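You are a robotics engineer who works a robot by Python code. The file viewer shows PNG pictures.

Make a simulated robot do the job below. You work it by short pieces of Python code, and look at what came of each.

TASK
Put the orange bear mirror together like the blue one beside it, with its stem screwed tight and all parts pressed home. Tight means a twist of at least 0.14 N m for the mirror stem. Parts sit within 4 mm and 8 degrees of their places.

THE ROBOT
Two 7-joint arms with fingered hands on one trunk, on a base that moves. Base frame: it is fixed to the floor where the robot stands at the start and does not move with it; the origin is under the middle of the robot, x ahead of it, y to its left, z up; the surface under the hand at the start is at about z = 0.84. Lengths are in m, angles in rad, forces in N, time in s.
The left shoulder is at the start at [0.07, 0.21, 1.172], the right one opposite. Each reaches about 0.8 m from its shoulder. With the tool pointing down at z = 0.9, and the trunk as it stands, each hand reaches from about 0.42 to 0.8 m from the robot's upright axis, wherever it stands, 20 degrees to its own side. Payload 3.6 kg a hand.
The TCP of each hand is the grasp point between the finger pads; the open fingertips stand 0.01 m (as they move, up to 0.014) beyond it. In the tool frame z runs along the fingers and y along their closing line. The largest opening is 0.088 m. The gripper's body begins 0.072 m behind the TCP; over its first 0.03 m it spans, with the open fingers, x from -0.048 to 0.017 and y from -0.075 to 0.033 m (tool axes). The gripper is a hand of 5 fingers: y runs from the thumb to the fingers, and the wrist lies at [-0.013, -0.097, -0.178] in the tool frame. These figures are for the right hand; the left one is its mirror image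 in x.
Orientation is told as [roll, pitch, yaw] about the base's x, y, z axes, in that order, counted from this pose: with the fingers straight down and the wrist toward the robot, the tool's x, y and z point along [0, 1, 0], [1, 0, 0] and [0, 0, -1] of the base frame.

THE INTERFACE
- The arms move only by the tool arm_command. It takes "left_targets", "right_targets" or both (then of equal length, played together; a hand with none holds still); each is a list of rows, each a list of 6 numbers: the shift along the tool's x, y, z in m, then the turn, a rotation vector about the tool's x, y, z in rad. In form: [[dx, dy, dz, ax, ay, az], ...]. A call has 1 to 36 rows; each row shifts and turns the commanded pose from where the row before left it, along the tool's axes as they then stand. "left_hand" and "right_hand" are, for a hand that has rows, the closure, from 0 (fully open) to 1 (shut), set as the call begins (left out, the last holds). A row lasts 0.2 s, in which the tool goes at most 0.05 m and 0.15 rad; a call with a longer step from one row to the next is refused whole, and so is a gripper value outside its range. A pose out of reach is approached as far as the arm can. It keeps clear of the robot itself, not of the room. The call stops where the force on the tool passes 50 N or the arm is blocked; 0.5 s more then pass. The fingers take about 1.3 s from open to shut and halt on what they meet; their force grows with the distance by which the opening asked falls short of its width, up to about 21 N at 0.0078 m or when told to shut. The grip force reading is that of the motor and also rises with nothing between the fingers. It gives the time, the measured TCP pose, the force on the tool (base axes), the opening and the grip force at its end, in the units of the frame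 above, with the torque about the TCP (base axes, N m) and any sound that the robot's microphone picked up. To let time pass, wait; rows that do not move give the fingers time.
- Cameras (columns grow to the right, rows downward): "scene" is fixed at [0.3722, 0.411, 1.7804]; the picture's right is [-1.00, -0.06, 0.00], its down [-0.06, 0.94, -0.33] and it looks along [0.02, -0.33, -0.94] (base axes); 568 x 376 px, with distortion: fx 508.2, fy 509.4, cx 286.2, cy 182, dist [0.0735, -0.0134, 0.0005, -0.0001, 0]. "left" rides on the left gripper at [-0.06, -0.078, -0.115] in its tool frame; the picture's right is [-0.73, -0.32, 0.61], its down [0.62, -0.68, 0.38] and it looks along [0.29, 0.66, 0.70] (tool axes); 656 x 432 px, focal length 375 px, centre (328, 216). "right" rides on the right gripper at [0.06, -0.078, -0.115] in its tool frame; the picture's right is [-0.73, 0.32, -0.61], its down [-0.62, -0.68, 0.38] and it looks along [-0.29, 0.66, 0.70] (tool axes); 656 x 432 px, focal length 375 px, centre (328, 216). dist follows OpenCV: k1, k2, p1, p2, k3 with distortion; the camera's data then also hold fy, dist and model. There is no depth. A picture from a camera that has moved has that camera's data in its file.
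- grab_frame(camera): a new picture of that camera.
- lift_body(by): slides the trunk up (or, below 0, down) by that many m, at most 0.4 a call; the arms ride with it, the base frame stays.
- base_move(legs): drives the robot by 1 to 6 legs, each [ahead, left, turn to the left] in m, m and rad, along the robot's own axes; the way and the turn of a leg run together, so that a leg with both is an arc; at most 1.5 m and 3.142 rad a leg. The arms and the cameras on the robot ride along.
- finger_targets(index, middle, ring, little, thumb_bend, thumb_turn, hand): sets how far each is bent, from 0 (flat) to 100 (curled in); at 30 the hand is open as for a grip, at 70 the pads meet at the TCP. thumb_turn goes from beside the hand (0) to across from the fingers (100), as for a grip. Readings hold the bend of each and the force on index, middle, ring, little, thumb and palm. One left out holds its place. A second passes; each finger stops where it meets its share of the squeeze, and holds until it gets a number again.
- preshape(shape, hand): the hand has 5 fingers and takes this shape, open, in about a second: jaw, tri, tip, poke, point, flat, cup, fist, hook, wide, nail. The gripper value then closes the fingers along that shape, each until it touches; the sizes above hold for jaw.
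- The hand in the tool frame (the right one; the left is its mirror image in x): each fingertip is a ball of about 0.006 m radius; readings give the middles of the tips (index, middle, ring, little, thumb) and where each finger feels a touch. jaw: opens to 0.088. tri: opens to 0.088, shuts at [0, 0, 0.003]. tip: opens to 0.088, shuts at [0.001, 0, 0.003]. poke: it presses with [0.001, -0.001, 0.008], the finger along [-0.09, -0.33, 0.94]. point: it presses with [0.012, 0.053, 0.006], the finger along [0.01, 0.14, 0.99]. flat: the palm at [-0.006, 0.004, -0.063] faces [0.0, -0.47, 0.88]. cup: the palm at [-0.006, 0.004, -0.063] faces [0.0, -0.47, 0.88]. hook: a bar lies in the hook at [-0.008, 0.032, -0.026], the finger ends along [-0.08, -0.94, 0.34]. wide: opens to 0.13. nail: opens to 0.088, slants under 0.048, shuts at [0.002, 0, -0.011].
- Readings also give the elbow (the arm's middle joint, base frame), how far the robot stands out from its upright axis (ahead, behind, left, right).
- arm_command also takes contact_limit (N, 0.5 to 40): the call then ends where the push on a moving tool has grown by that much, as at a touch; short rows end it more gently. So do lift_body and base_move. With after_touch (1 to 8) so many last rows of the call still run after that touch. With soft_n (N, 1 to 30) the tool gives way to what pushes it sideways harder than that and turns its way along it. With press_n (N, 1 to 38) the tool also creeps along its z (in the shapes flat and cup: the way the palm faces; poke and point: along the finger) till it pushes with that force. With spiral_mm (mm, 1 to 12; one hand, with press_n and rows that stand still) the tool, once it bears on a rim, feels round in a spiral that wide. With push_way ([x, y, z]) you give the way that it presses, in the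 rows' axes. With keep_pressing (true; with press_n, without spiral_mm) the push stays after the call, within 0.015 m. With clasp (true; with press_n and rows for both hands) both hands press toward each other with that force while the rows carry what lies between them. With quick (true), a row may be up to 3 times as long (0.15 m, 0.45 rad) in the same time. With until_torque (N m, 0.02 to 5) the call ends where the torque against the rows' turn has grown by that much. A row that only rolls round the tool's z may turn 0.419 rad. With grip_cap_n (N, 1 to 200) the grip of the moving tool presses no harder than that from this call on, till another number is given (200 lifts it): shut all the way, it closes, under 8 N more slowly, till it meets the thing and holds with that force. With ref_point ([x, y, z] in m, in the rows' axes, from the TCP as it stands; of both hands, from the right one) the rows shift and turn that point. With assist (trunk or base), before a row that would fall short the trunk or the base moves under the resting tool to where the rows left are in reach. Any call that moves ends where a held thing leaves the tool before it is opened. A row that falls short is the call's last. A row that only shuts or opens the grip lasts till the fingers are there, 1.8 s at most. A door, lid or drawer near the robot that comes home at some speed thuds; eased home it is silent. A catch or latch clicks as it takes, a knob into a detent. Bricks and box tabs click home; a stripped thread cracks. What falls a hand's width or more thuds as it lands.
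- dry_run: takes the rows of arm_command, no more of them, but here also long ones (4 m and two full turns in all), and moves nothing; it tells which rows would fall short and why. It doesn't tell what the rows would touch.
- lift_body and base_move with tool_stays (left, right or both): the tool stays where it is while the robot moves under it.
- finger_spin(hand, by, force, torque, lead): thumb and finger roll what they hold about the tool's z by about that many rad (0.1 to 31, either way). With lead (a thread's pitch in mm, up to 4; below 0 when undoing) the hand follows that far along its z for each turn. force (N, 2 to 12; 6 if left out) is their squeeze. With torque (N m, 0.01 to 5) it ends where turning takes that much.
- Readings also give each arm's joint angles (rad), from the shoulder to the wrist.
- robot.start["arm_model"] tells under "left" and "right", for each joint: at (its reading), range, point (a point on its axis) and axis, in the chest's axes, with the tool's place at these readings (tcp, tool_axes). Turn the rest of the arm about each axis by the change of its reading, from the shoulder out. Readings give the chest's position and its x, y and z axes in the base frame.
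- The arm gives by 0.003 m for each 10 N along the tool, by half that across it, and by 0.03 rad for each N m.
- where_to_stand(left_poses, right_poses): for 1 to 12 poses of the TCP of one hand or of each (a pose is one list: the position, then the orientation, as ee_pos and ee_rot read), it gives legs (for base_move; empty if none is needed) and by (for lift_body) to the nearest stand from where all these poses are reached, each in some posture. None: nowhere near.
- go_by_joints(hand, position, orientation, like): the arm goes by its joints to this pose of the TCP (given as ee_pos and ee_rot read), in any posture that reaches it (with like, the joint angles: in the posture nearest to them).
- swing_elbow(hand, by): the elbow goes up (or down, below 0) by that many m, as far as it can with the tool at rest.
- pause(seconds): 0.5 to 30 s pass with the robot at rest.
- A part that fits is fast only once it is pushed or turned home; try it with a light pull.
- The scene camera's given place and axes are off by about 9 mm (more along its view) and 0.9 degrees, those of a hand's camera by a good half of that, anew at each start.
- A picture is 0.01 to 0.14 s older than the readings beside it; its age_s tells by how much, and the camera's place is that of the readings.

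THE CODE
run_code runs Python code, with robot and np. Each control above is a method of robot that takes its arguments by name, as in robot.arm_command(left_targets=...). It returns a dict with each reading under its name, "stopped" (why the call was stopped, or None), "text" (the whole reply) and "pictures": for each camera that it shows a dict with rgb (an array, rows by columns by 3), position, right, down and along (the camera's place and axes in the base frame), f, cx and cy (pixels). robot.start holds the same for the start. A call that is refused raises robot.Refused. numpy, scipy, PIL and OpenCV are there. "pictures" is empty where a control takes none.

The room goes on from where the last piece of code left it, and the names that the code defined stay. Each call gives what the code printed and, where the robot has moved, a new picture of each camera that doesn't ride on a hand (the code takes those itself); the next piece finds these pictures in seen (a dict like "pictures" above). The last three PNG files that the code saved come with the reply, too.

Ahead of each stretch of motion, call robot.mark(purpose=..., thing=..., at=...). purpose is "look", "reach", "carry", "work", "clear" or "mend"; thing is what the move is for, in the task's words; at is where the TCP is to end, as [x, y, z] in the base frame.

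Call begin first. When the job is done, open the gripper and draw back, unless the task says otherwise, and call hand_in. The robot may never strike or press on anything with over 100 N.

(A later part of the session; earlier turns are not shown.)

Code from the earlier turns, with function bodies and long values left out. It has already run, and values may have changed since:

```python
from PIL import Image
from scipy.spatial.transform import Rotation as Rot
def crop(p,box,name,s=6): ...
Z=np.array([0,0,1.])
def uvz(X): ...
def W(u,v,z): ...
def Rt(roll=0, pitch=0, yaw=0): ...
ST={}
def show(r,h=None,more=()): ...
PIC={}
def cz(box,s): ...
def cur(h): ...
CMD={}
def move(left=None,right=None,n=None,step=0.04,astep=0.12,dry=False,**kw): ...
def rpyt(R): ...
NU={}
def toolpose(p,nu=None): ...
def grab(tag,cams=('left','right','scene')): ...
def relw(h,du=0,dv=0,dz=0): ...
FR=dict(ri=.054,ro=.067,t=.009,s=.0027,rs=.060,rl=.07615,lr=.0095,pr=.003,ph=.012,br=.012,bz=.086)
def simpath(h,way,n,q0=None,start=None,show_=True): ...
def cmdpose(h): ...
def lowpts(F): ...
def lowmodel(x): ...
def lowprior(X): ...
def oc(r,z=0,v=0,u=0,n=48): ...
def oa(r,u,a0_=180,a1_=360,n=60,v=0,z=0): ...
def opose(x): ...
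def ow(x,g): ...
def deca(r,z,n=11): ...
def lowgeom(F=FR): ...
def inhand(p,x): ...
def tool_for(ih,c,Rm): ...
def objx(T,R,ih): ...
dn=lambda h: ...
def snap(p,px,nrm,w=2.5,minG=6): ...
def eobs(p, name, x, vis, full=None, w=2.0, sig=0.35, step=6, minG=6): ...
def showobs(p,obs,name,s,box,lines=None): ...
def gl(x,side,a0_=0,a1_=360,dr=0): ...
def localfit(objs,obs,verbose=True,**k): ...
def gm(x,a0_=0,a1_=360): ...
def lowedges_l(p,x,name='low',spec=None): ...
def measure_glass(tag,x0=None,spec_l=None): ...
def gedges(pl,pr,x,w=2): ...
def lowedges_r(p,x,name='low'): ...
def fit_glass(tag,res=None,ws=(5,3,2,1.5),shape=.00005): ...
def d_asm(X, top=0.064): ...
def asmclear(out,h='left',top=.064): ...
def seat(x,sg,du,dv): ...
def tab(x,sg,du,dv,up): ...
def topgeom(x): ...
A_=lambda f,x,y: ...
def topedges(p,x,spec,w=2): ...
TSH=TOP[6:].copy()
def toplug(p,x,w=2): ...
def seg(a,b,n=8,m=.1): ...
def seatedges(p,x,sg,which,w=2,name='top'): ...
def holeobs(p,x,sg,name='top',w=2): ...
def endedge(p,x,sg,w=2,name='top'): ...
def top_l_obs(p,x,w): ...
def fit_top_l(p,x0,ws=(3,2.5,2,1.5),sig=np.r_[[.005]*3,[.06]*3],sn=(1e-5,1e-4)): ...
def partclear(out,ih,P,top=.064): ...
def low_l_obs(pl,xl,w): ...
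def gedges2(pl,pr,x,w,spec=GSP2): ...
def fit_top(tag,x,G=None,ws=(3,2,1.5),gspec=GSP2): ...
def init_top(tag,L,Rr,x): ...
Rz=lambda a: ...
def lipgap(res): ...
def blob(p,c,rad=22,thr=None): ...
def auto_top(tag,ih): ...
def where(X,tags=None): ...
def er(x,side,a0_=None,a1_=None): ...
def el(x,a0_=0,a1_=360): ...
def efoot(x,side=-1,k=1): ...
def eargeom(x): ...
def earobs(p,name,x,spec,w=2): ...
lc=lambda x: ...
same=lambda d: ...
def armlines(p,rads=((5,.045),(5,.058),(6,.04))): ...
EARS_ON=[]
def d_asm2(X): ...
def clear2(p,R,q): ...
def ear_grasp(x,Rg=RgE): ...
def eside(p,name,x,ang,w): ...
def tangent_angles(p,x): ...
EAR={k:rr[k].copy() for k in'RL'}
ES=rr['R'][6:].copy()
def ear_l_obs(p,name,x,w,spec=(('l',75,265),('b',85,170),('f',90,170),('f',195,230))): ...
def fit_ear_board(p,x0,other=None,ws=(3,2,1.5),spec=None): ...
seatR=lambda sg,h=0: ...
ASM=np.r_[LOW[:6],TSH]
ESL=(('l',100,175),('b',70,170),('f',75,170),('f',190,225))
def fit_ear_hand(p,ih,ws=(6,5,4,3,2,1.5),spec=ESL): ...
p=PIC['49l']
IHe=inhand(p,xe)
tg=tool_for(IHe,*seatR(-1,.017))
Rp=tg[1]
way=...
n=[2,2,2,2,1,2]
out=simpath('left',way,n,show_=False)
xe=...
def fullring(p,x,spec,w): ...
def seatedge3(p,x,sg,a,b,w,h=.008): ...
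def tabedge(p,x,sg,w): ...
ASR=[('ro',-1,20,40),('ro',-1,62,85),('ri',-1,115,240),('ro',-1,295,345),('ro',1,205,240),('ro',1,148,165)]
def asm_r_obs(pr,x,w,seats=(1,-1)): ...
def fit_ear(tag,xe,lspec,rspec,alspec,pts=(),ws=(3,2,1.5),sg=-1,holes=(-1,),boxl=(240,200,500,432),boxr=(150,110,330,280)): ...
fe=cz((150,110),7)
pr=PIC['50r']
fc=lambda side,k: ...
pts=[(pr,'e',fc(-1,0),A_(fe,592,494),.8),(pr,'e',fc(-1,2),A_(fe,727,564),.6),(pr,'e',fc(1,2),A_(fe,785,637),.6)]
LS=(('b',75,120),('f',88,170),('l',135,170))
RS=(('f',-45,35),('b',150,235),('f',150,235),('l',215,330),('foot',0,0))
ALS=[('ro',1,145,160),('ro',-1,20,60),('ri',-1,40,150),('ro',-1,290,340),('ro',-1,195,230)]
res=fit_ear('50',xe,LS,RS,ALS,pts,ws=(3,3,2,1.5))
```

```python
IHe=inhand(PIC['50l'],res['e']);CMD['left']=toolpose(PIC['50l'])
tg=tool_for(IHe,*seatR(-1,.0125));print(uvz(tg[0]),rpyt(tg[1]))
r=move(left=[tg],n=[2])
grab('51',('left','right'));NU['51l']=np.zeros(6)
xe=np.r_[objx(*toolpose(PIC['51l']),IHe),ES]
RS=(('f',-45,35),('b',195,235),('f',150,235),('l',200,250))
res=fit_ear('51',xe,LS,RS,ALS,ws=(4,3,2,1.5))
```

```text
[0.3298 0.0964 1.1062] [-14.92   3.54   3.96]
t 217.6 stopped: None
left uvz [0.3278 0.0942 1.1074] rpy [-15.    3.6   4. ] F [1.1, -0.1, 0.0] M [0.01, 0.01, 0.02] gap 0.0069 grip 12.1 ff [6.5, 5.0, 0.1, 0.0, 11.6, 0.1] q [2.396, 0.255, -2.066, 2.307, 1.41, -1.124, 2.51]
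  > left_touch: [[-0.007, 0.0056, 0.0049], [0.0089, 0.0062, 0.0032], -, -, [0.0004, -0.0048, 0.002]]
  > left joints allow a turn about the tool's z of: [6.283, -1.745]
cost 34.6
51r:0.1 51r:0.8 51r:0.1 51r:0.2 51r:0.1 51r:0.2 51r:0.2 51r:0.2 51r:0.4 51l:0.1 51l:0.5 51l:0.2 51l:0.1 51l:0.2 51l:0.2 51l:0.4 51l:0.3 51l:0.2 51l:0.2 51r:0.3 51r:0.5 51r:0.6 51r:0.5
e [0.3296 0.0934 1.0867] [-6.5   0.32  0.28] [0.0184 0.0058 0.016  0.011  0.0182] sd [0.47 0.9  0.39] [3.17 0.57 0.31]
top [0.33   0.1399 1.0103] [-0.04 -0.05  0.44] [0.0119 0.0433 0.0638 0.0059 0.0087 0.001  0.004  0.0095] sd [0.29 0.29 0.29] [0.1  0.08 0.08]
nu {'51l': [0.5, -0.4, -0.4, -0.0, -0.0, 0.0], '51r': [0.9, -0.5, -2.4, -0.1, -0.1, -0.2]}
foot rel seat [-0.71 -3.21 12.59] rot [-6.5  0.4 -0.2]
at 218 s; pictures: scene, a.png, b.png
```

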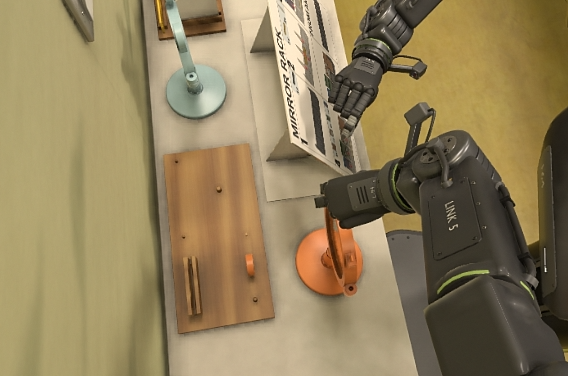

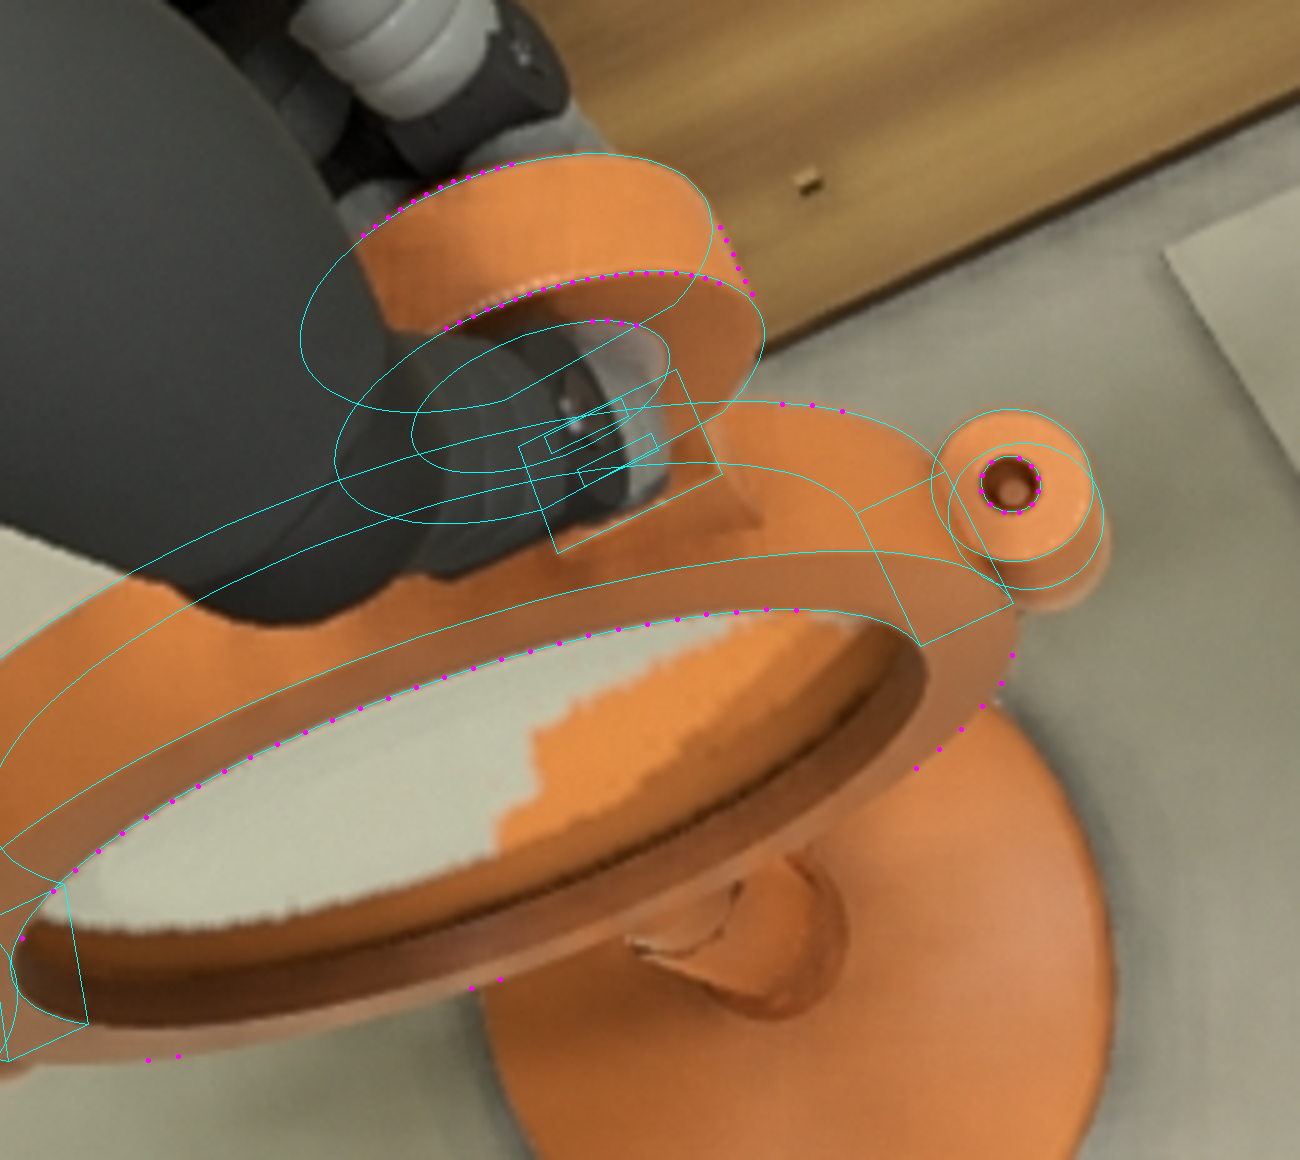

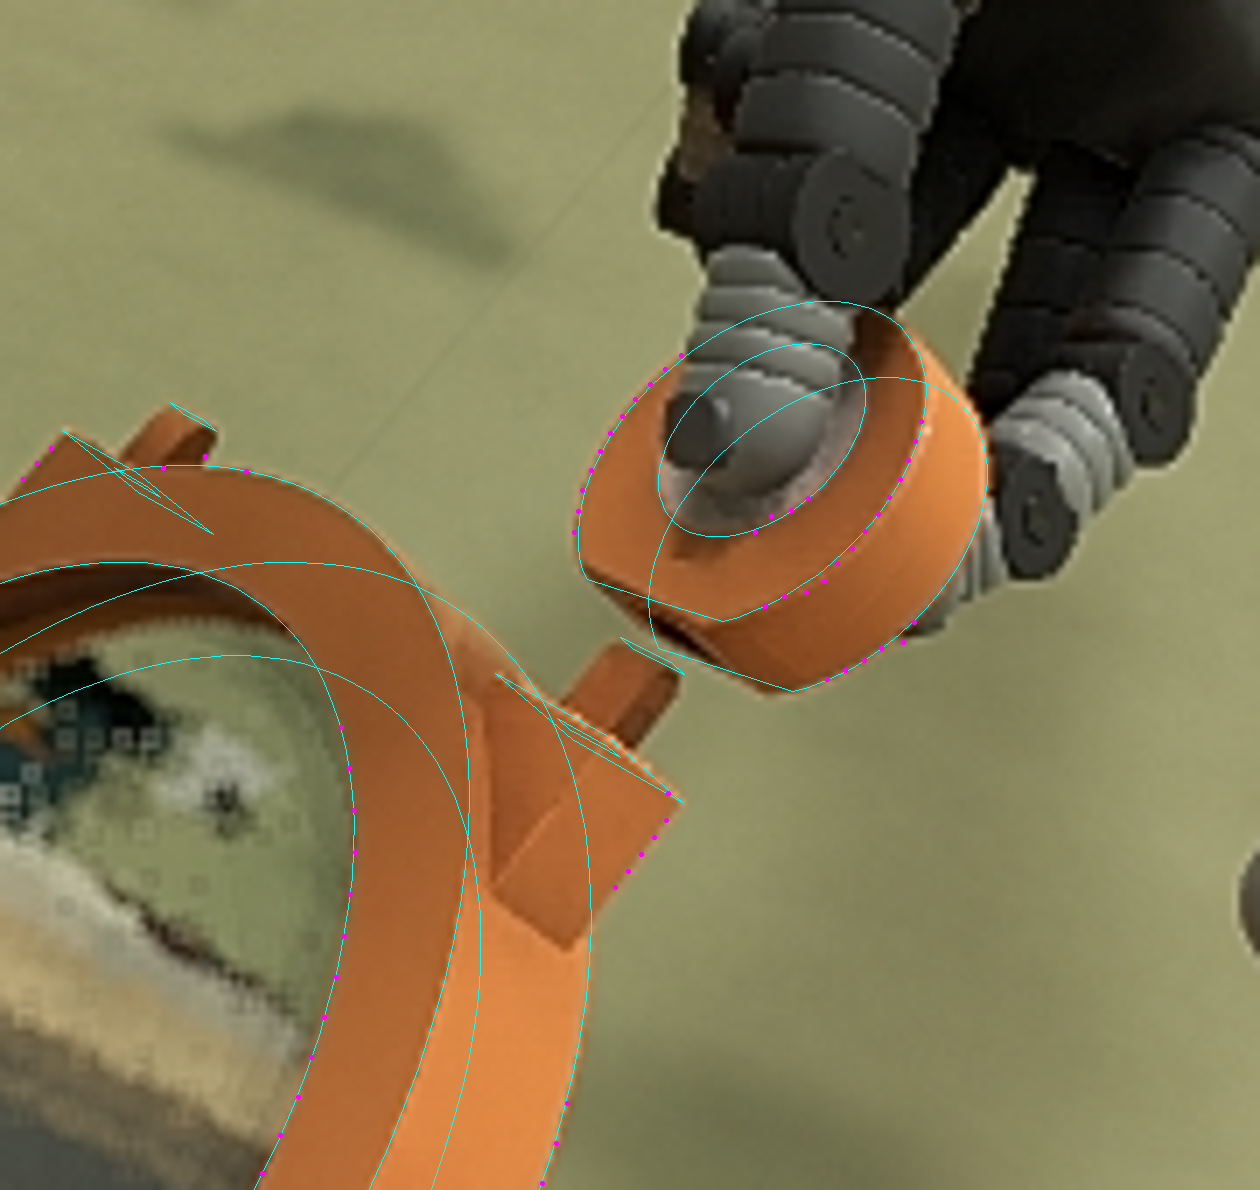

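```python
crop(PIC['51r'],(215,175,285,235),'a.png',16)
```

```text
at 218 s; pictures: a.png
```

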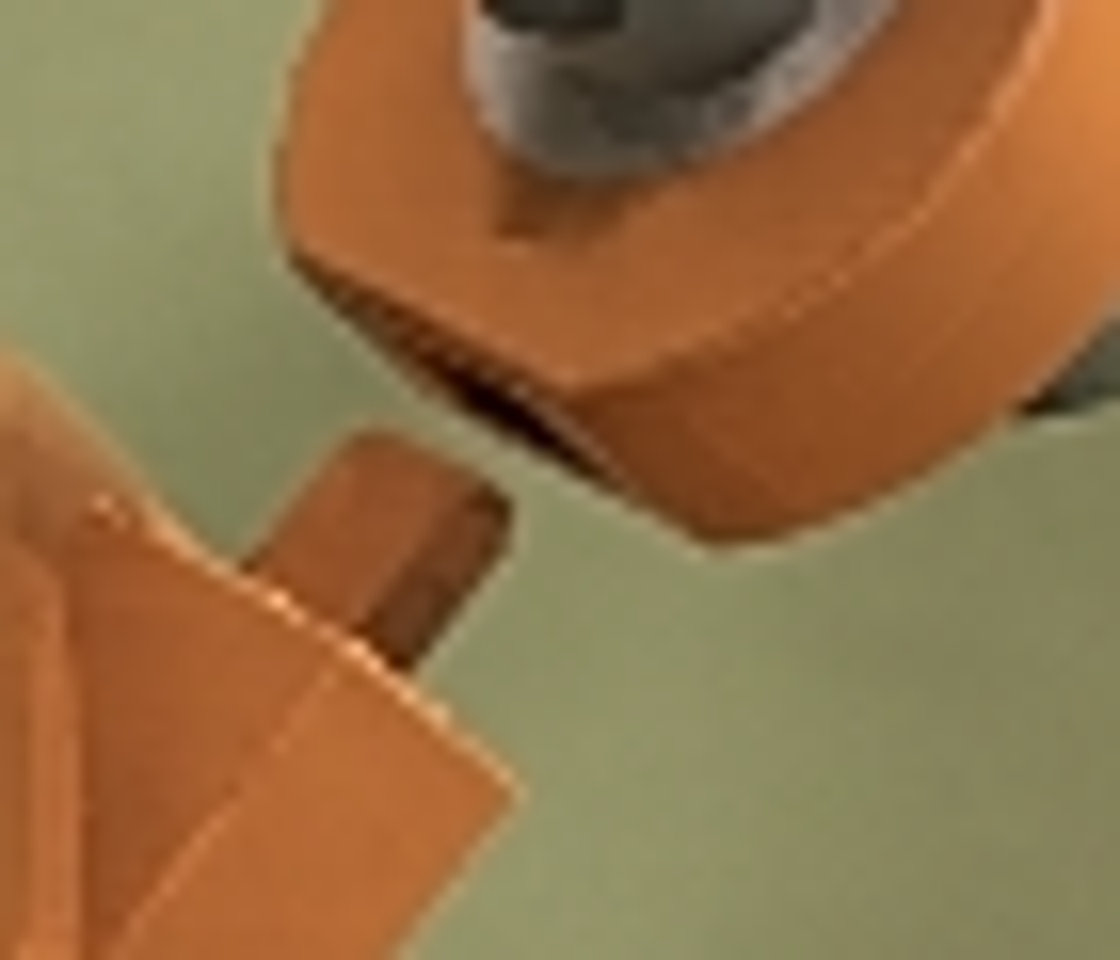

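```python
fz=cz((215,175),16);pr=PIC['51r']
pts=[(pr,'e',fc(-1,0),A_(fz,283,250),.6),(pr,'e',fc(-1,2),A_(fz,568,398),.5),(pr,'e',fc(1,2),A_(fz,712,550),.5)]
RS=(('f',-45,35),('b',205,235),('f',150,200),('l',200,240))
res=fit_ear('51',xe,LS,RS,ALS,pts,ws=(3,3,2,1.5),boxr=(195,150,305,250))
showobs(pr,pts,'b.png',16,(215,175,285,235),[ow(res['top'],g) for g in topgeom(res['top'])]+[ow(res['e'],g) for g in eargeom(res['e'])])
```

```text
cost 31.2
51r:0.1 51r:0.2 51r:0.1 51r:0.1 51r:0.1 51r:0.1 51r:0.3 51r:0.1 51r:0.3 51l:0.1 51l:0.5 51l:0.3 51l:0.2 51l:0.1 51l:0.2 51l:0.3 51l:0.3 51l:0.1 51l:1.3 51r:0.3 51r:0.1 51r:0.4 51r:0.7 51r:0.2 51r:0.3 51r:0.4
e [0.3306 0.0967 1.0869] [ 1.01 -1.06  1.41] [0.0184 0.0058 0.016  0.011  0.0182] sd [0.38 0.47 0.35] [0.96 0.55 0.32]
top [0.33   0.1399 1.0103] [-0.07  0.    0.45] [0.0119 0.0433 0.0638 0.0059 0.0087 0.001  0.004  0.0095] sd [0.29 0.29 0.29] [0.1  0.08 0.08]
nu {'51l': [0.5, -0.5, -0.0, -0.0, -0.0, -0.0], '51r': [0.9, -0.6, -2.5, -0.1, -0.2, -0.1]}
foot rel seat [ 0.21  0.08 12.7 ] rot [ 1.1 -1.1  1. ]
at 218 s; pictures: a.png, b.png
```

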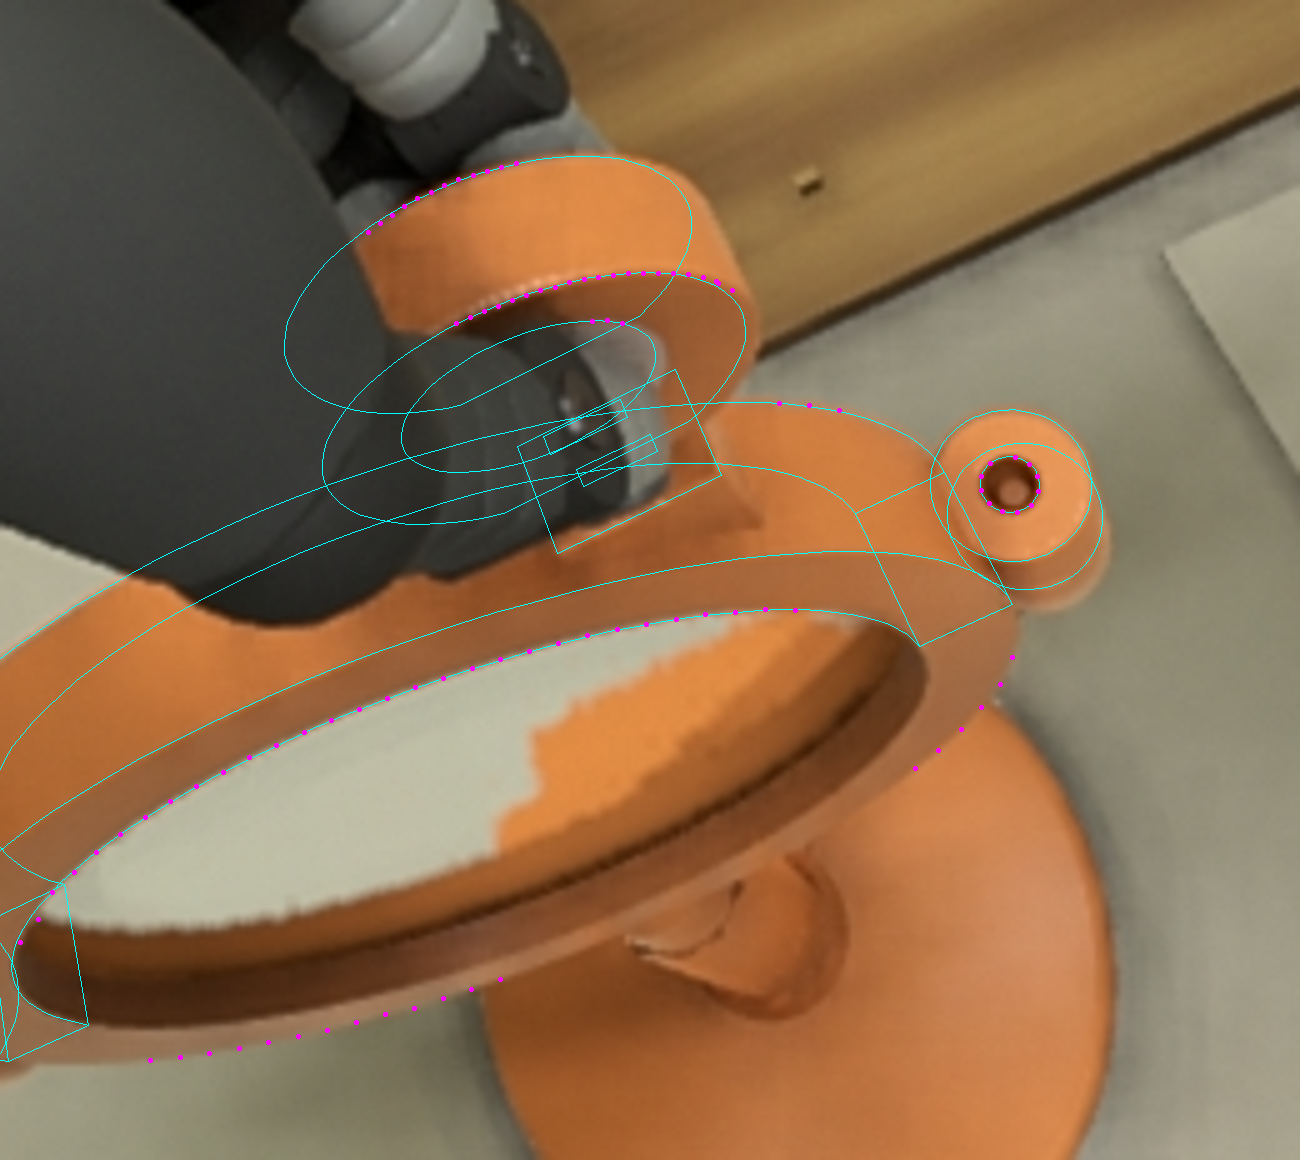

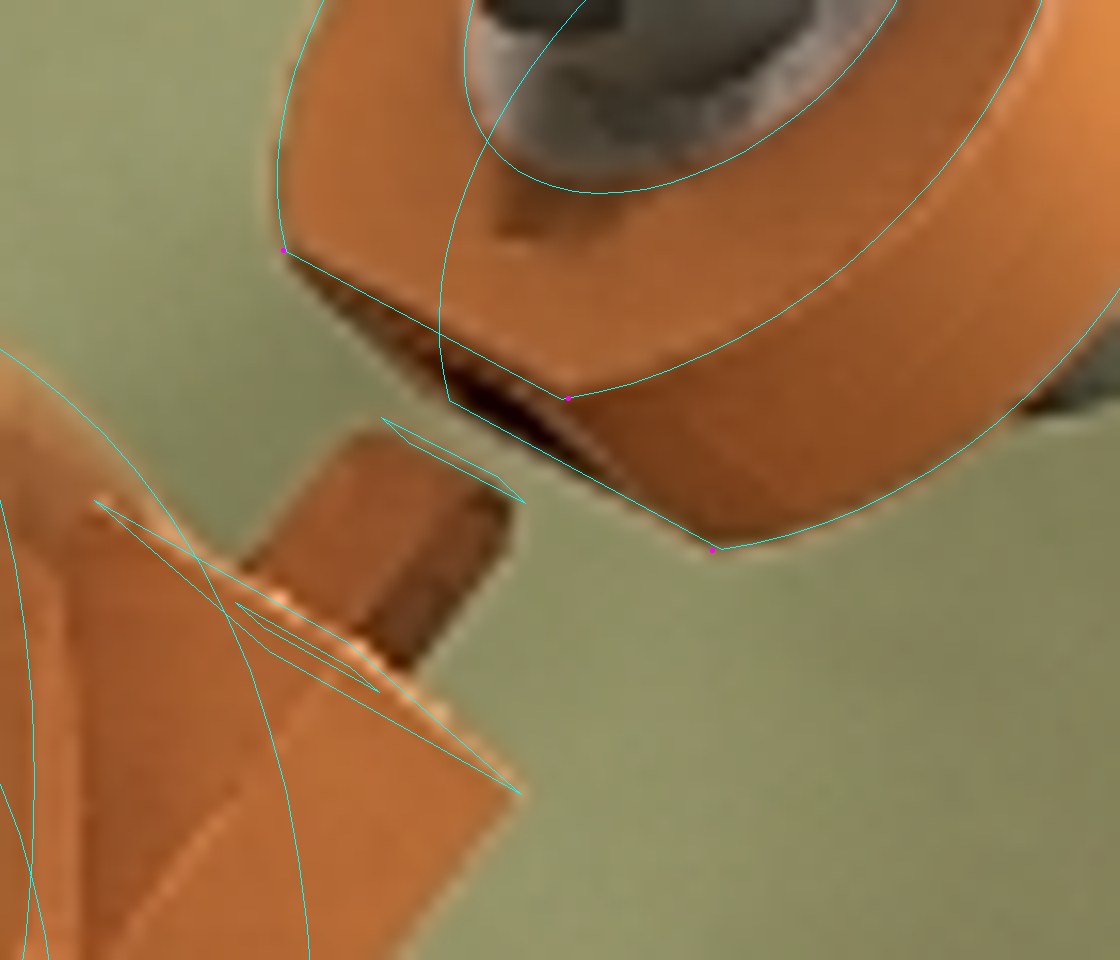

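```python
pl=PIC['51l'];fl5=cz((240,200),5)
def sidept(pl,x,px):
    a=np.radians(tangent_angles(pl,x)[1]);A=np.array([-x[7],x[6]*np.cos(a),x[8]+x[6]*np.sin(a)]);B=A+[2*x[7],0,0]
    return (pl,'e',seg(A,B,m=-.3),np.array([fl5(*q) for q in px]),.4)
pts2=pts+[sidept(pl,res['e'],[(720,228),(752,294)])]
LS=(('b',75,160),('f',88,170),('l',135,170))
res=fit_ear('51',xe,LS,RS,ALS,pts2,ws=(3,2,2,1.5),boxr=(195,150,305,250))
showobs(pr,pts,'b.png',16,(215,175,285,235),[ow(res['top'],g) for g in topgeom(res['top'])]+[ow(res['e'],g) for g in eargeom(res['e'])])
```

```text
cost 28.9
51r:0.1 51r:0.1 51r:0.1 51r:0.2 51r:0.1 51r:0.2 51r:0.2 51r:0.3 51r:0.4 51l:0.1 51l:0.5 51l:0.4 51l:0.2 51l:0.2 51l:0.2 51l:0.4 51l:0.2 51l:0.4 51l:0.2 51r:0.4 51r:0.1 51r:0.3 51r:0.7 51r:0.2 51r:0.6 51r:0.4 51l:0.2
e [0.3292 0.0951 1.0866] [-0.17  0.93  0.17] [0.0184 0.0058 0.016  0.011  0.0182] sd [0.36 0.44 0.35] [0.94 0.51 0.29]
top [0.33   0.1399 1.0103] [-0.06 -0.03  0.46] [0.0119 0.0433 0.0638 0.0059 0.0087 0.001  0.004  0.0095] sd [0.29 0.29 0.29] [0.1  0.08 0.08]
nu {'51l': [0.6, -0.4, -0.4, 0.0, -0.0, 0.0], '51r': [0.8, -0.7, -2.4, -0.1, -0.2, -0.2]}
foot rel seat [-1.13 -1.56 12.46] rot [-0.1  1.  -0.3]
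at 218 s; pictures: a.png, b.png
```

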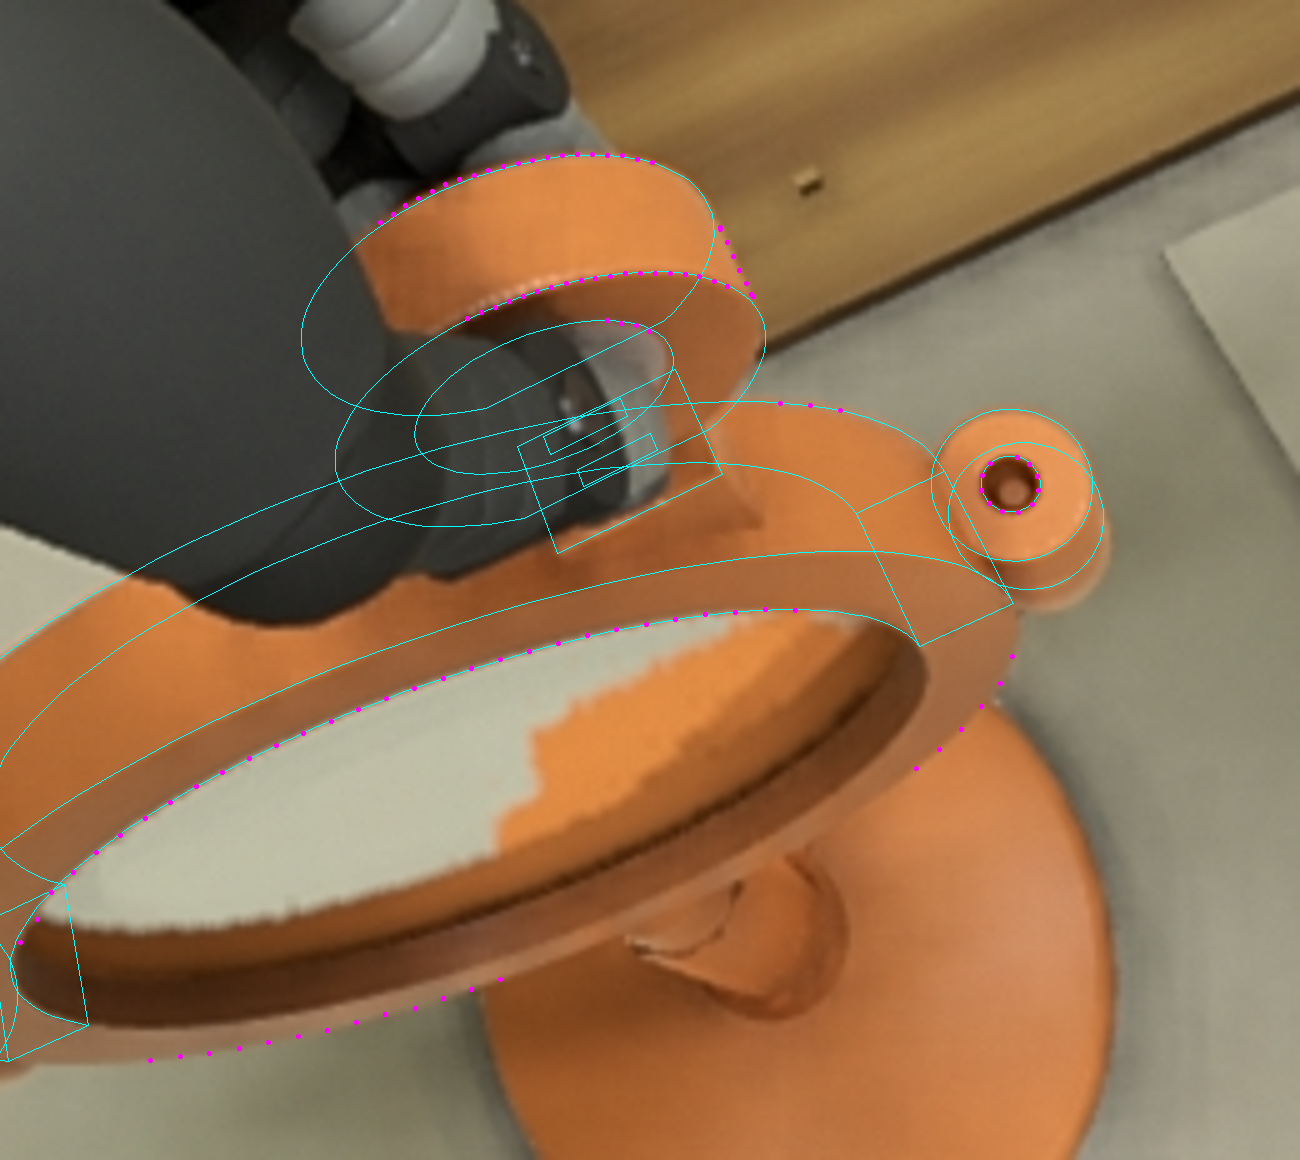

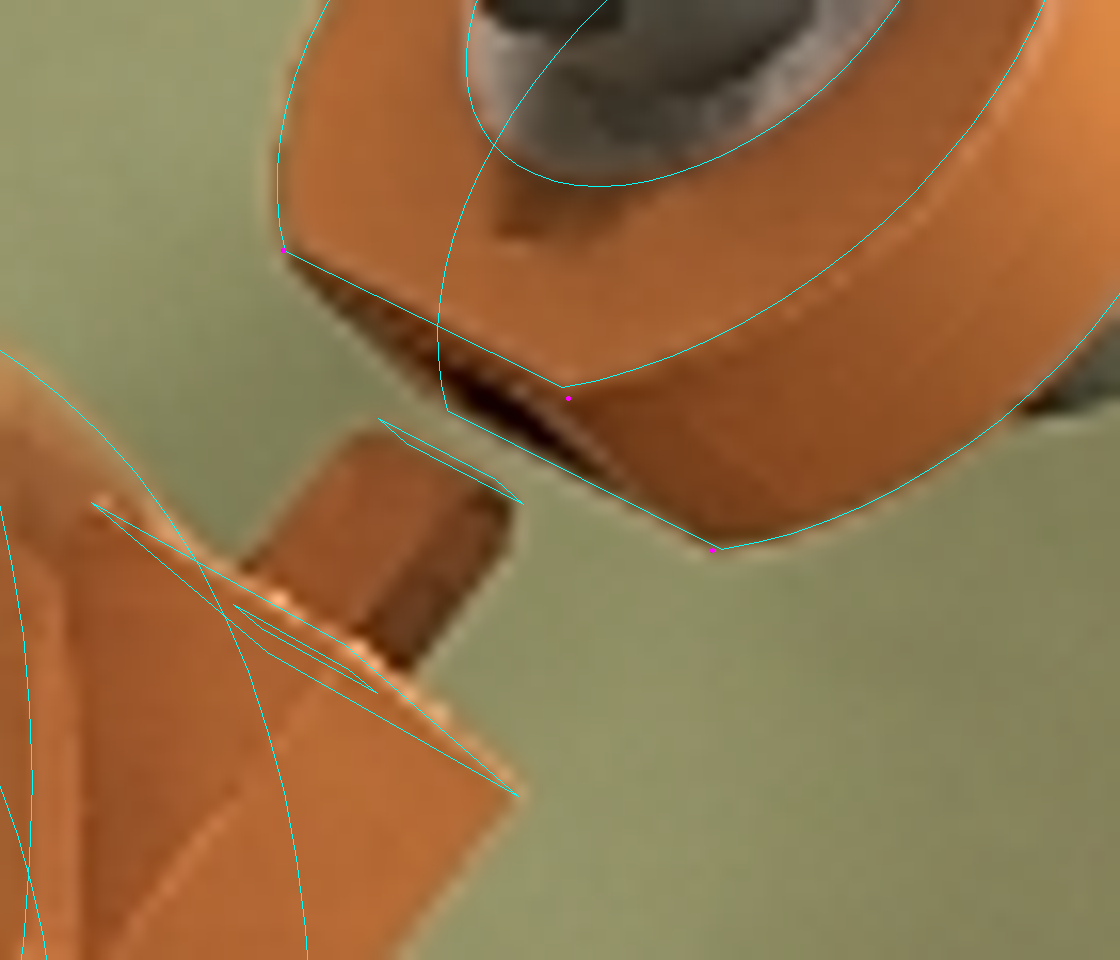

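```python
CMD['left']=toolpose(PIC['51l'])
ts=[relw('left',0.001,0.0013,-dz) for dz in(0.001,0.004,0.0135)]
r=move(left=ts,n=[1,1,3],contact_limit=3)
grab('52',('left','right'))
crop(PIC['52r'],(170,130,310,260),'b.png',8);crop(PIC['52l'],(240,200,500,432),'a.png',4)
```

```text
t 219.4 stopped: stopped in row 5 (left hand): the force on the tool changed by as much as was asked; the commanded pose now lies on the row's line, as far along as the tool got
left uvz [0.3305 0.0956 1.0954] rpy [-15.1   3.7   3.9] F [-0.2, -2.1, 0.4] M [-0.04, -0.03, -0.05] gap 0.0073 grip 12.1 ff [6.4, 4.8, 0.1, 0.0, 12.0, 0.0] q [2.37, 0.25, -2.086, 2.32, 1.363, -1.122, 2.541]
  > left_touch: [[-0.0067, 0.005, 0.0037], [0.0083, 0.007, 0.0036], -, -, [-0.0001, -0.0053, 0.0015]]
  > left joints allow a turn about the tool's z of: [6.283, -1.745]
  > heard: snap
  > stopped in row 5 (left hand): the force on the tool changed by as much as was asked; the commanded pose now lies on the row's line, as far along as the tool got
at 219 s; pictures: scene, b.png, a.png
```

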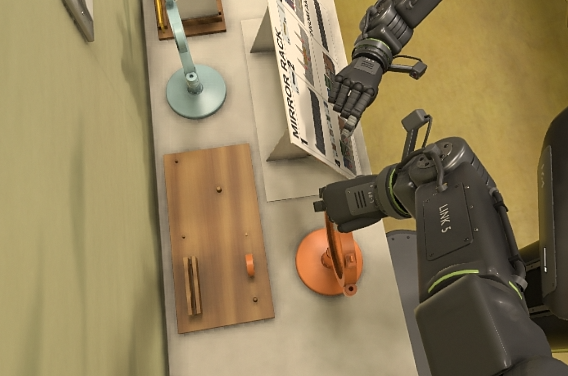

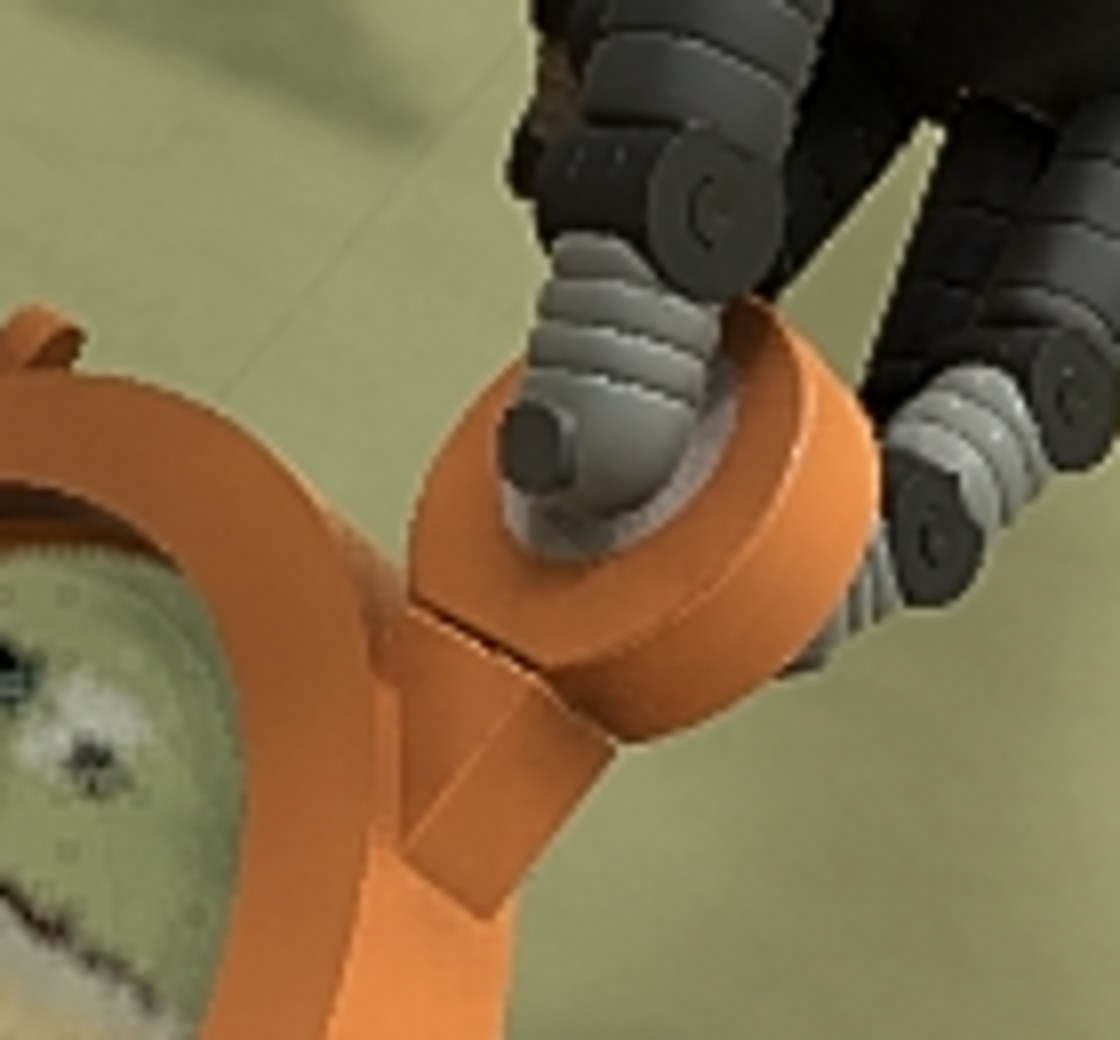

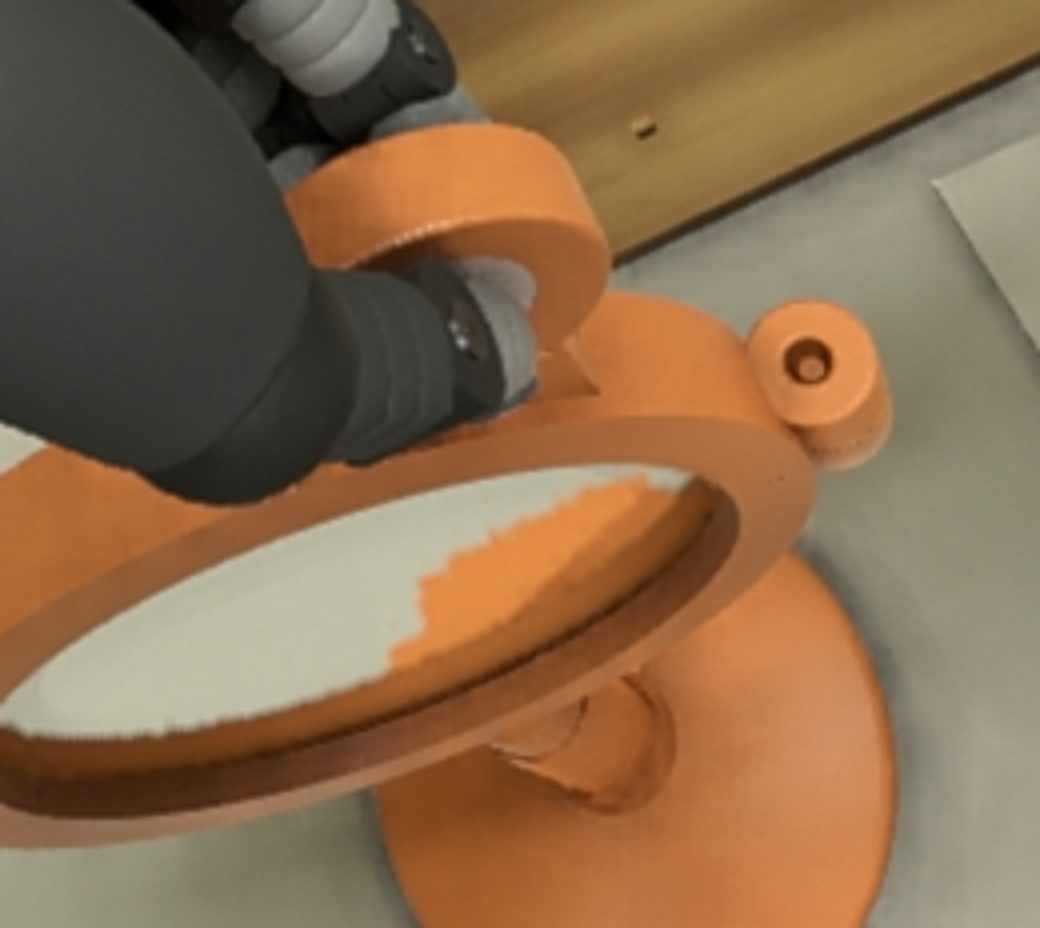

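```python
def asm_now(tag,seats=(1,)):
    pr=PIC[tag+'r'];x=ASM.copy()
    for w in(3,2,1.5):
        oe=asm_r_obs(pr,x,w,seats)
        rr,_,_=localfit({'top':(ASM,np.r_[[.002]*3,[.01]*3,[1e-5]*8])},oe,sn=(1e-6,1e-6),verbose=False,nu0={pr['tag']:NU['51r']});x=rr['top']
    return x
NU['52r']=NU['51r'].copy()
a=PIC['51r']['rgb'].astype(int);b=PIC['52r']['rgb'].astype(int)
d=np.clip(128+2*(b-a),0,255).astype(np.uint8);Image.fromarray(d).crop((0,120,330,432)).resize((990,936)).save('a.png')
print(PIC['51r']['position'],PIC['52r']['position'])
```

```text
[ 0.1824 -0.0577  1.0514] [ 0.1825 -0.0578  1.0513]
at 219 s; pictures: a.png
```

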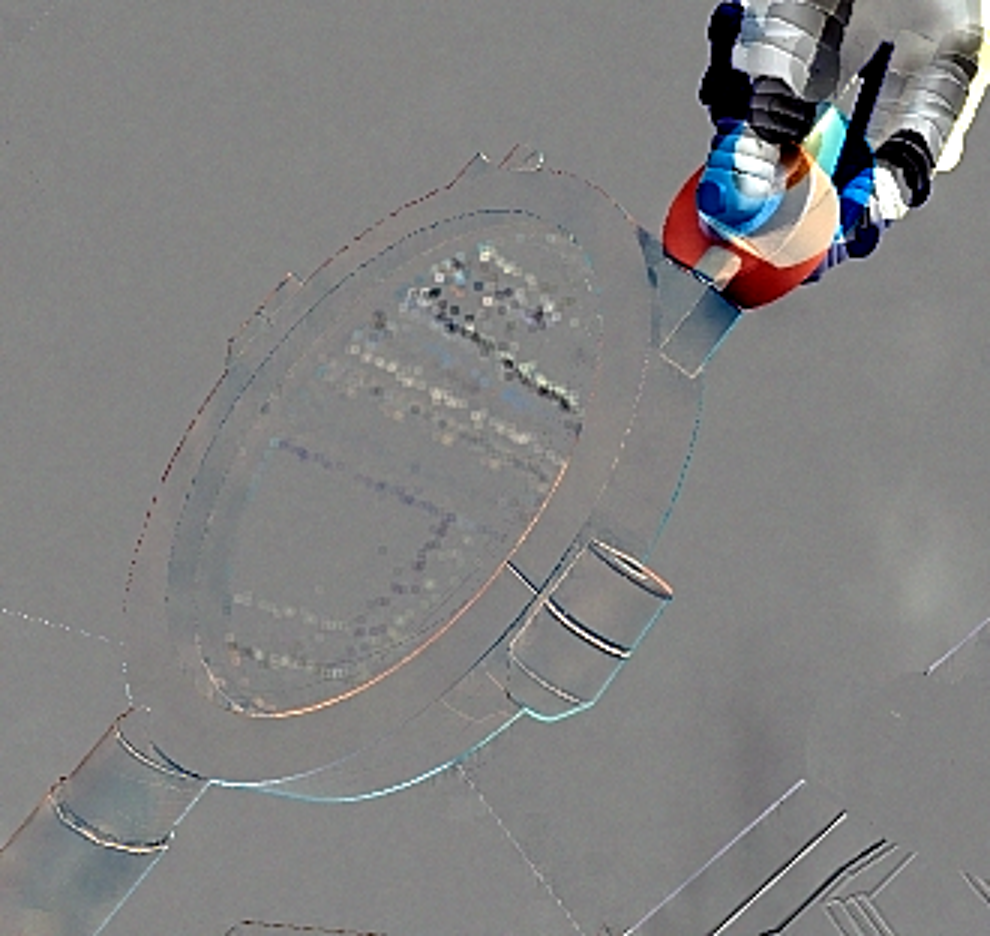

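```python
robot.mark(purpose="work",thing="ear",at=list(map(float,CMD['left'][0])))
r=robot.arm_command(left_targets=[[0]*6]*4,press_n=6,push_way=dn('left'));show(r,'left');CMD['left']=cur('left')
EARS_ON[:]=[-1]
RgE2=Rt(-12,12,-2);gE=ear_grasp(EAR['L'],RgE2)+W(0.0003,0,0.002)
p0,R0=CMD['left']
way1=[(p0+Z*0.001,R0),(p0+Z*0.034,R0)]
way2=[(W(0.378,0.112,1.14),Rt(-14,6,2)),(W(0.455,0.127,1.115),Rt(-13,10,0)),(W(0.492,0.131,1.02),Rt(-12,13,-2)),(gE+W(0.005,0,0.04),RgE2)]
out=simpath('left',way1+way2+[(gE,RgE2)],[1,1,2,2,3,3,1],show_=False)
for o in out: print(uvz(o[0]).round(3),*clear2(*o))
if min(min(clear2(*o)[1]) for o in out)>0.025 and min(min(clear2(*o)[0]) for o in out[2:])>0.02:
    robot.mark(purpose="clear",thing="ear",at=list(map(float,way1[-1][0])))
    r=move(left=way1,n=[2,2],left_hand=0.62)
    robot.mark(purpose="reach",thing="second ear",at=list(map(float,gE)))
    r=move(left=way2,n=[2,2,3,3])
    grab('53');NU['53l']=np.zeros(6)
    print('actual',*clear2(*cur('left'),np.array(ST['left_joint angles'])))
    showobs(PIC['53l'],[],'a.png',6,(300,220,480,370),[ow(EAR['L'],g) for g in eargeom(EAR['L'])]);crop(PIC['53r'],(0,100,330,432),'b.png',3)
```

```text
t 220.4 stopped: None
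left uvz [0.3305 0.0956 1.095 ] rpy [-15.1   3.6   3.9] F [0.6, -2.8, 6.7] M [-0.02, 0.02, -0.03] gap 0.007 grip 12.0 ff [6.3, 5.4, 0.0, 0.0, 11.9, 0.0] q [2.368, 0.25, -2.087, 2.321, 1.356, -1.122, 2.546]
  > left_mean force: [-0.09, -2.33, 3.67]
  > left_touch: [[-0.0073, 0.0061, 0.0045], [0.008, 0.0072, 0.0031], -, -, [0.0011, -0.0053, 0.002]]
  > right_mean force: [-0.01, 0.29, 0.21]
  > left joints allow a turn about the tool's z of: [6.283, -1.745]
[0.33  0.096 1.096] [ 0.143  0.138 -0.003] [0.227 0.172 0.168] [0.31 0.38 1.44]
[0.33  0.096 1.129] [0.173 0.168 0.025] [0.249 0.193 0.192] [0.3  0.39 1.45]
[0.354 0.104 1.134] [0.173 0.168 0.042] [0.246 0.19  0.186] [0.31 0.42 1.44]
[0.378 0.112 1.14 ] [0.177 0.172 0.058] [0.245 0.192 0.183] [0.31 0.43 1.43]
[0.416 0.12  1.128] [0.168 0.163 0.065] [0.231 0.181 0.165] [0.33 0.44 1.41]
[0.455 0.127 1.115] [0.169 0.164 0.09 ] [0.225 0.18  0.157] [0.34 0.45 1.39]
[0.467 0.128 1.083] [0.147 0.142 0.091] [0.204 0.163 0.133] [0.35 0.45 1.37]
[0.48  0.13  1.052] [0.13  0.125 0.096] [0.186 0.151 0.114] [0.36 0.44 1.35]
[0.492 0.131 1.02 ] [0.117 0.112 0.098] [0.172 0.145 0.102] [0.37 0.44 1.33]
[0.488 0.13  0.984] [0.087 0.082 0.076] [0.154 0.134 0.084] [0.38 0.43 1.31]
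[0.484 0.129 0.948] [0.061 0.056 0.063] [0.141 0.123 0.07 ] [0.38 0.43 1.28]
[0.481 0.128 0.912] [0.041 0.036 0.053] [0.135 0.117 0.069] [0.39 0.42 1.26]
[0.476 0.128 0.872] [0.031 0.028 0.051] [0.137 0.119 0.077] [0.39 0.42 1.23]
t 222.8 stopped: None
left uvz [0.3298 0.098  1.1286] rpy [-14.9   3.7   4.1] F [-1.2, 0.4, 0.5] M [0.01, -0.03, -0.04] gap 0.0333 grip 0.0 ff [0.0, 0.0, 0.1, 0.0, 0.0, 0.1] q [2.426, 0.3, -2.026, 2.299, 1.477, -1.147, 2.438]
  > left joints allow a turn about the tool's z of: [1.571, -1.745]
t 225.9 stopped: None
left uvz [0.4824 0.1276 0.9093] rpy [-11.6  12.3  -1.9] F [0.0, -0.3, 0.5] M [0.01, -0.03, 0.02] gap 0.0333 grip 0.1 ff [0.0, 0.0, 0.0, 0.0, 0.1, 0.1] q [1.721, 0.473, -2.187, 1.777, 1.038, -0.89, 1.941]
  > left joints allow a turn about the tool's z of: [0.873, -1.571]
actual [0.042 0.037 0.055] [0.133 0.115 0.068] [0.39 0.42 1.26]
at 226 s; pictures: scene, a.png, b.png
```

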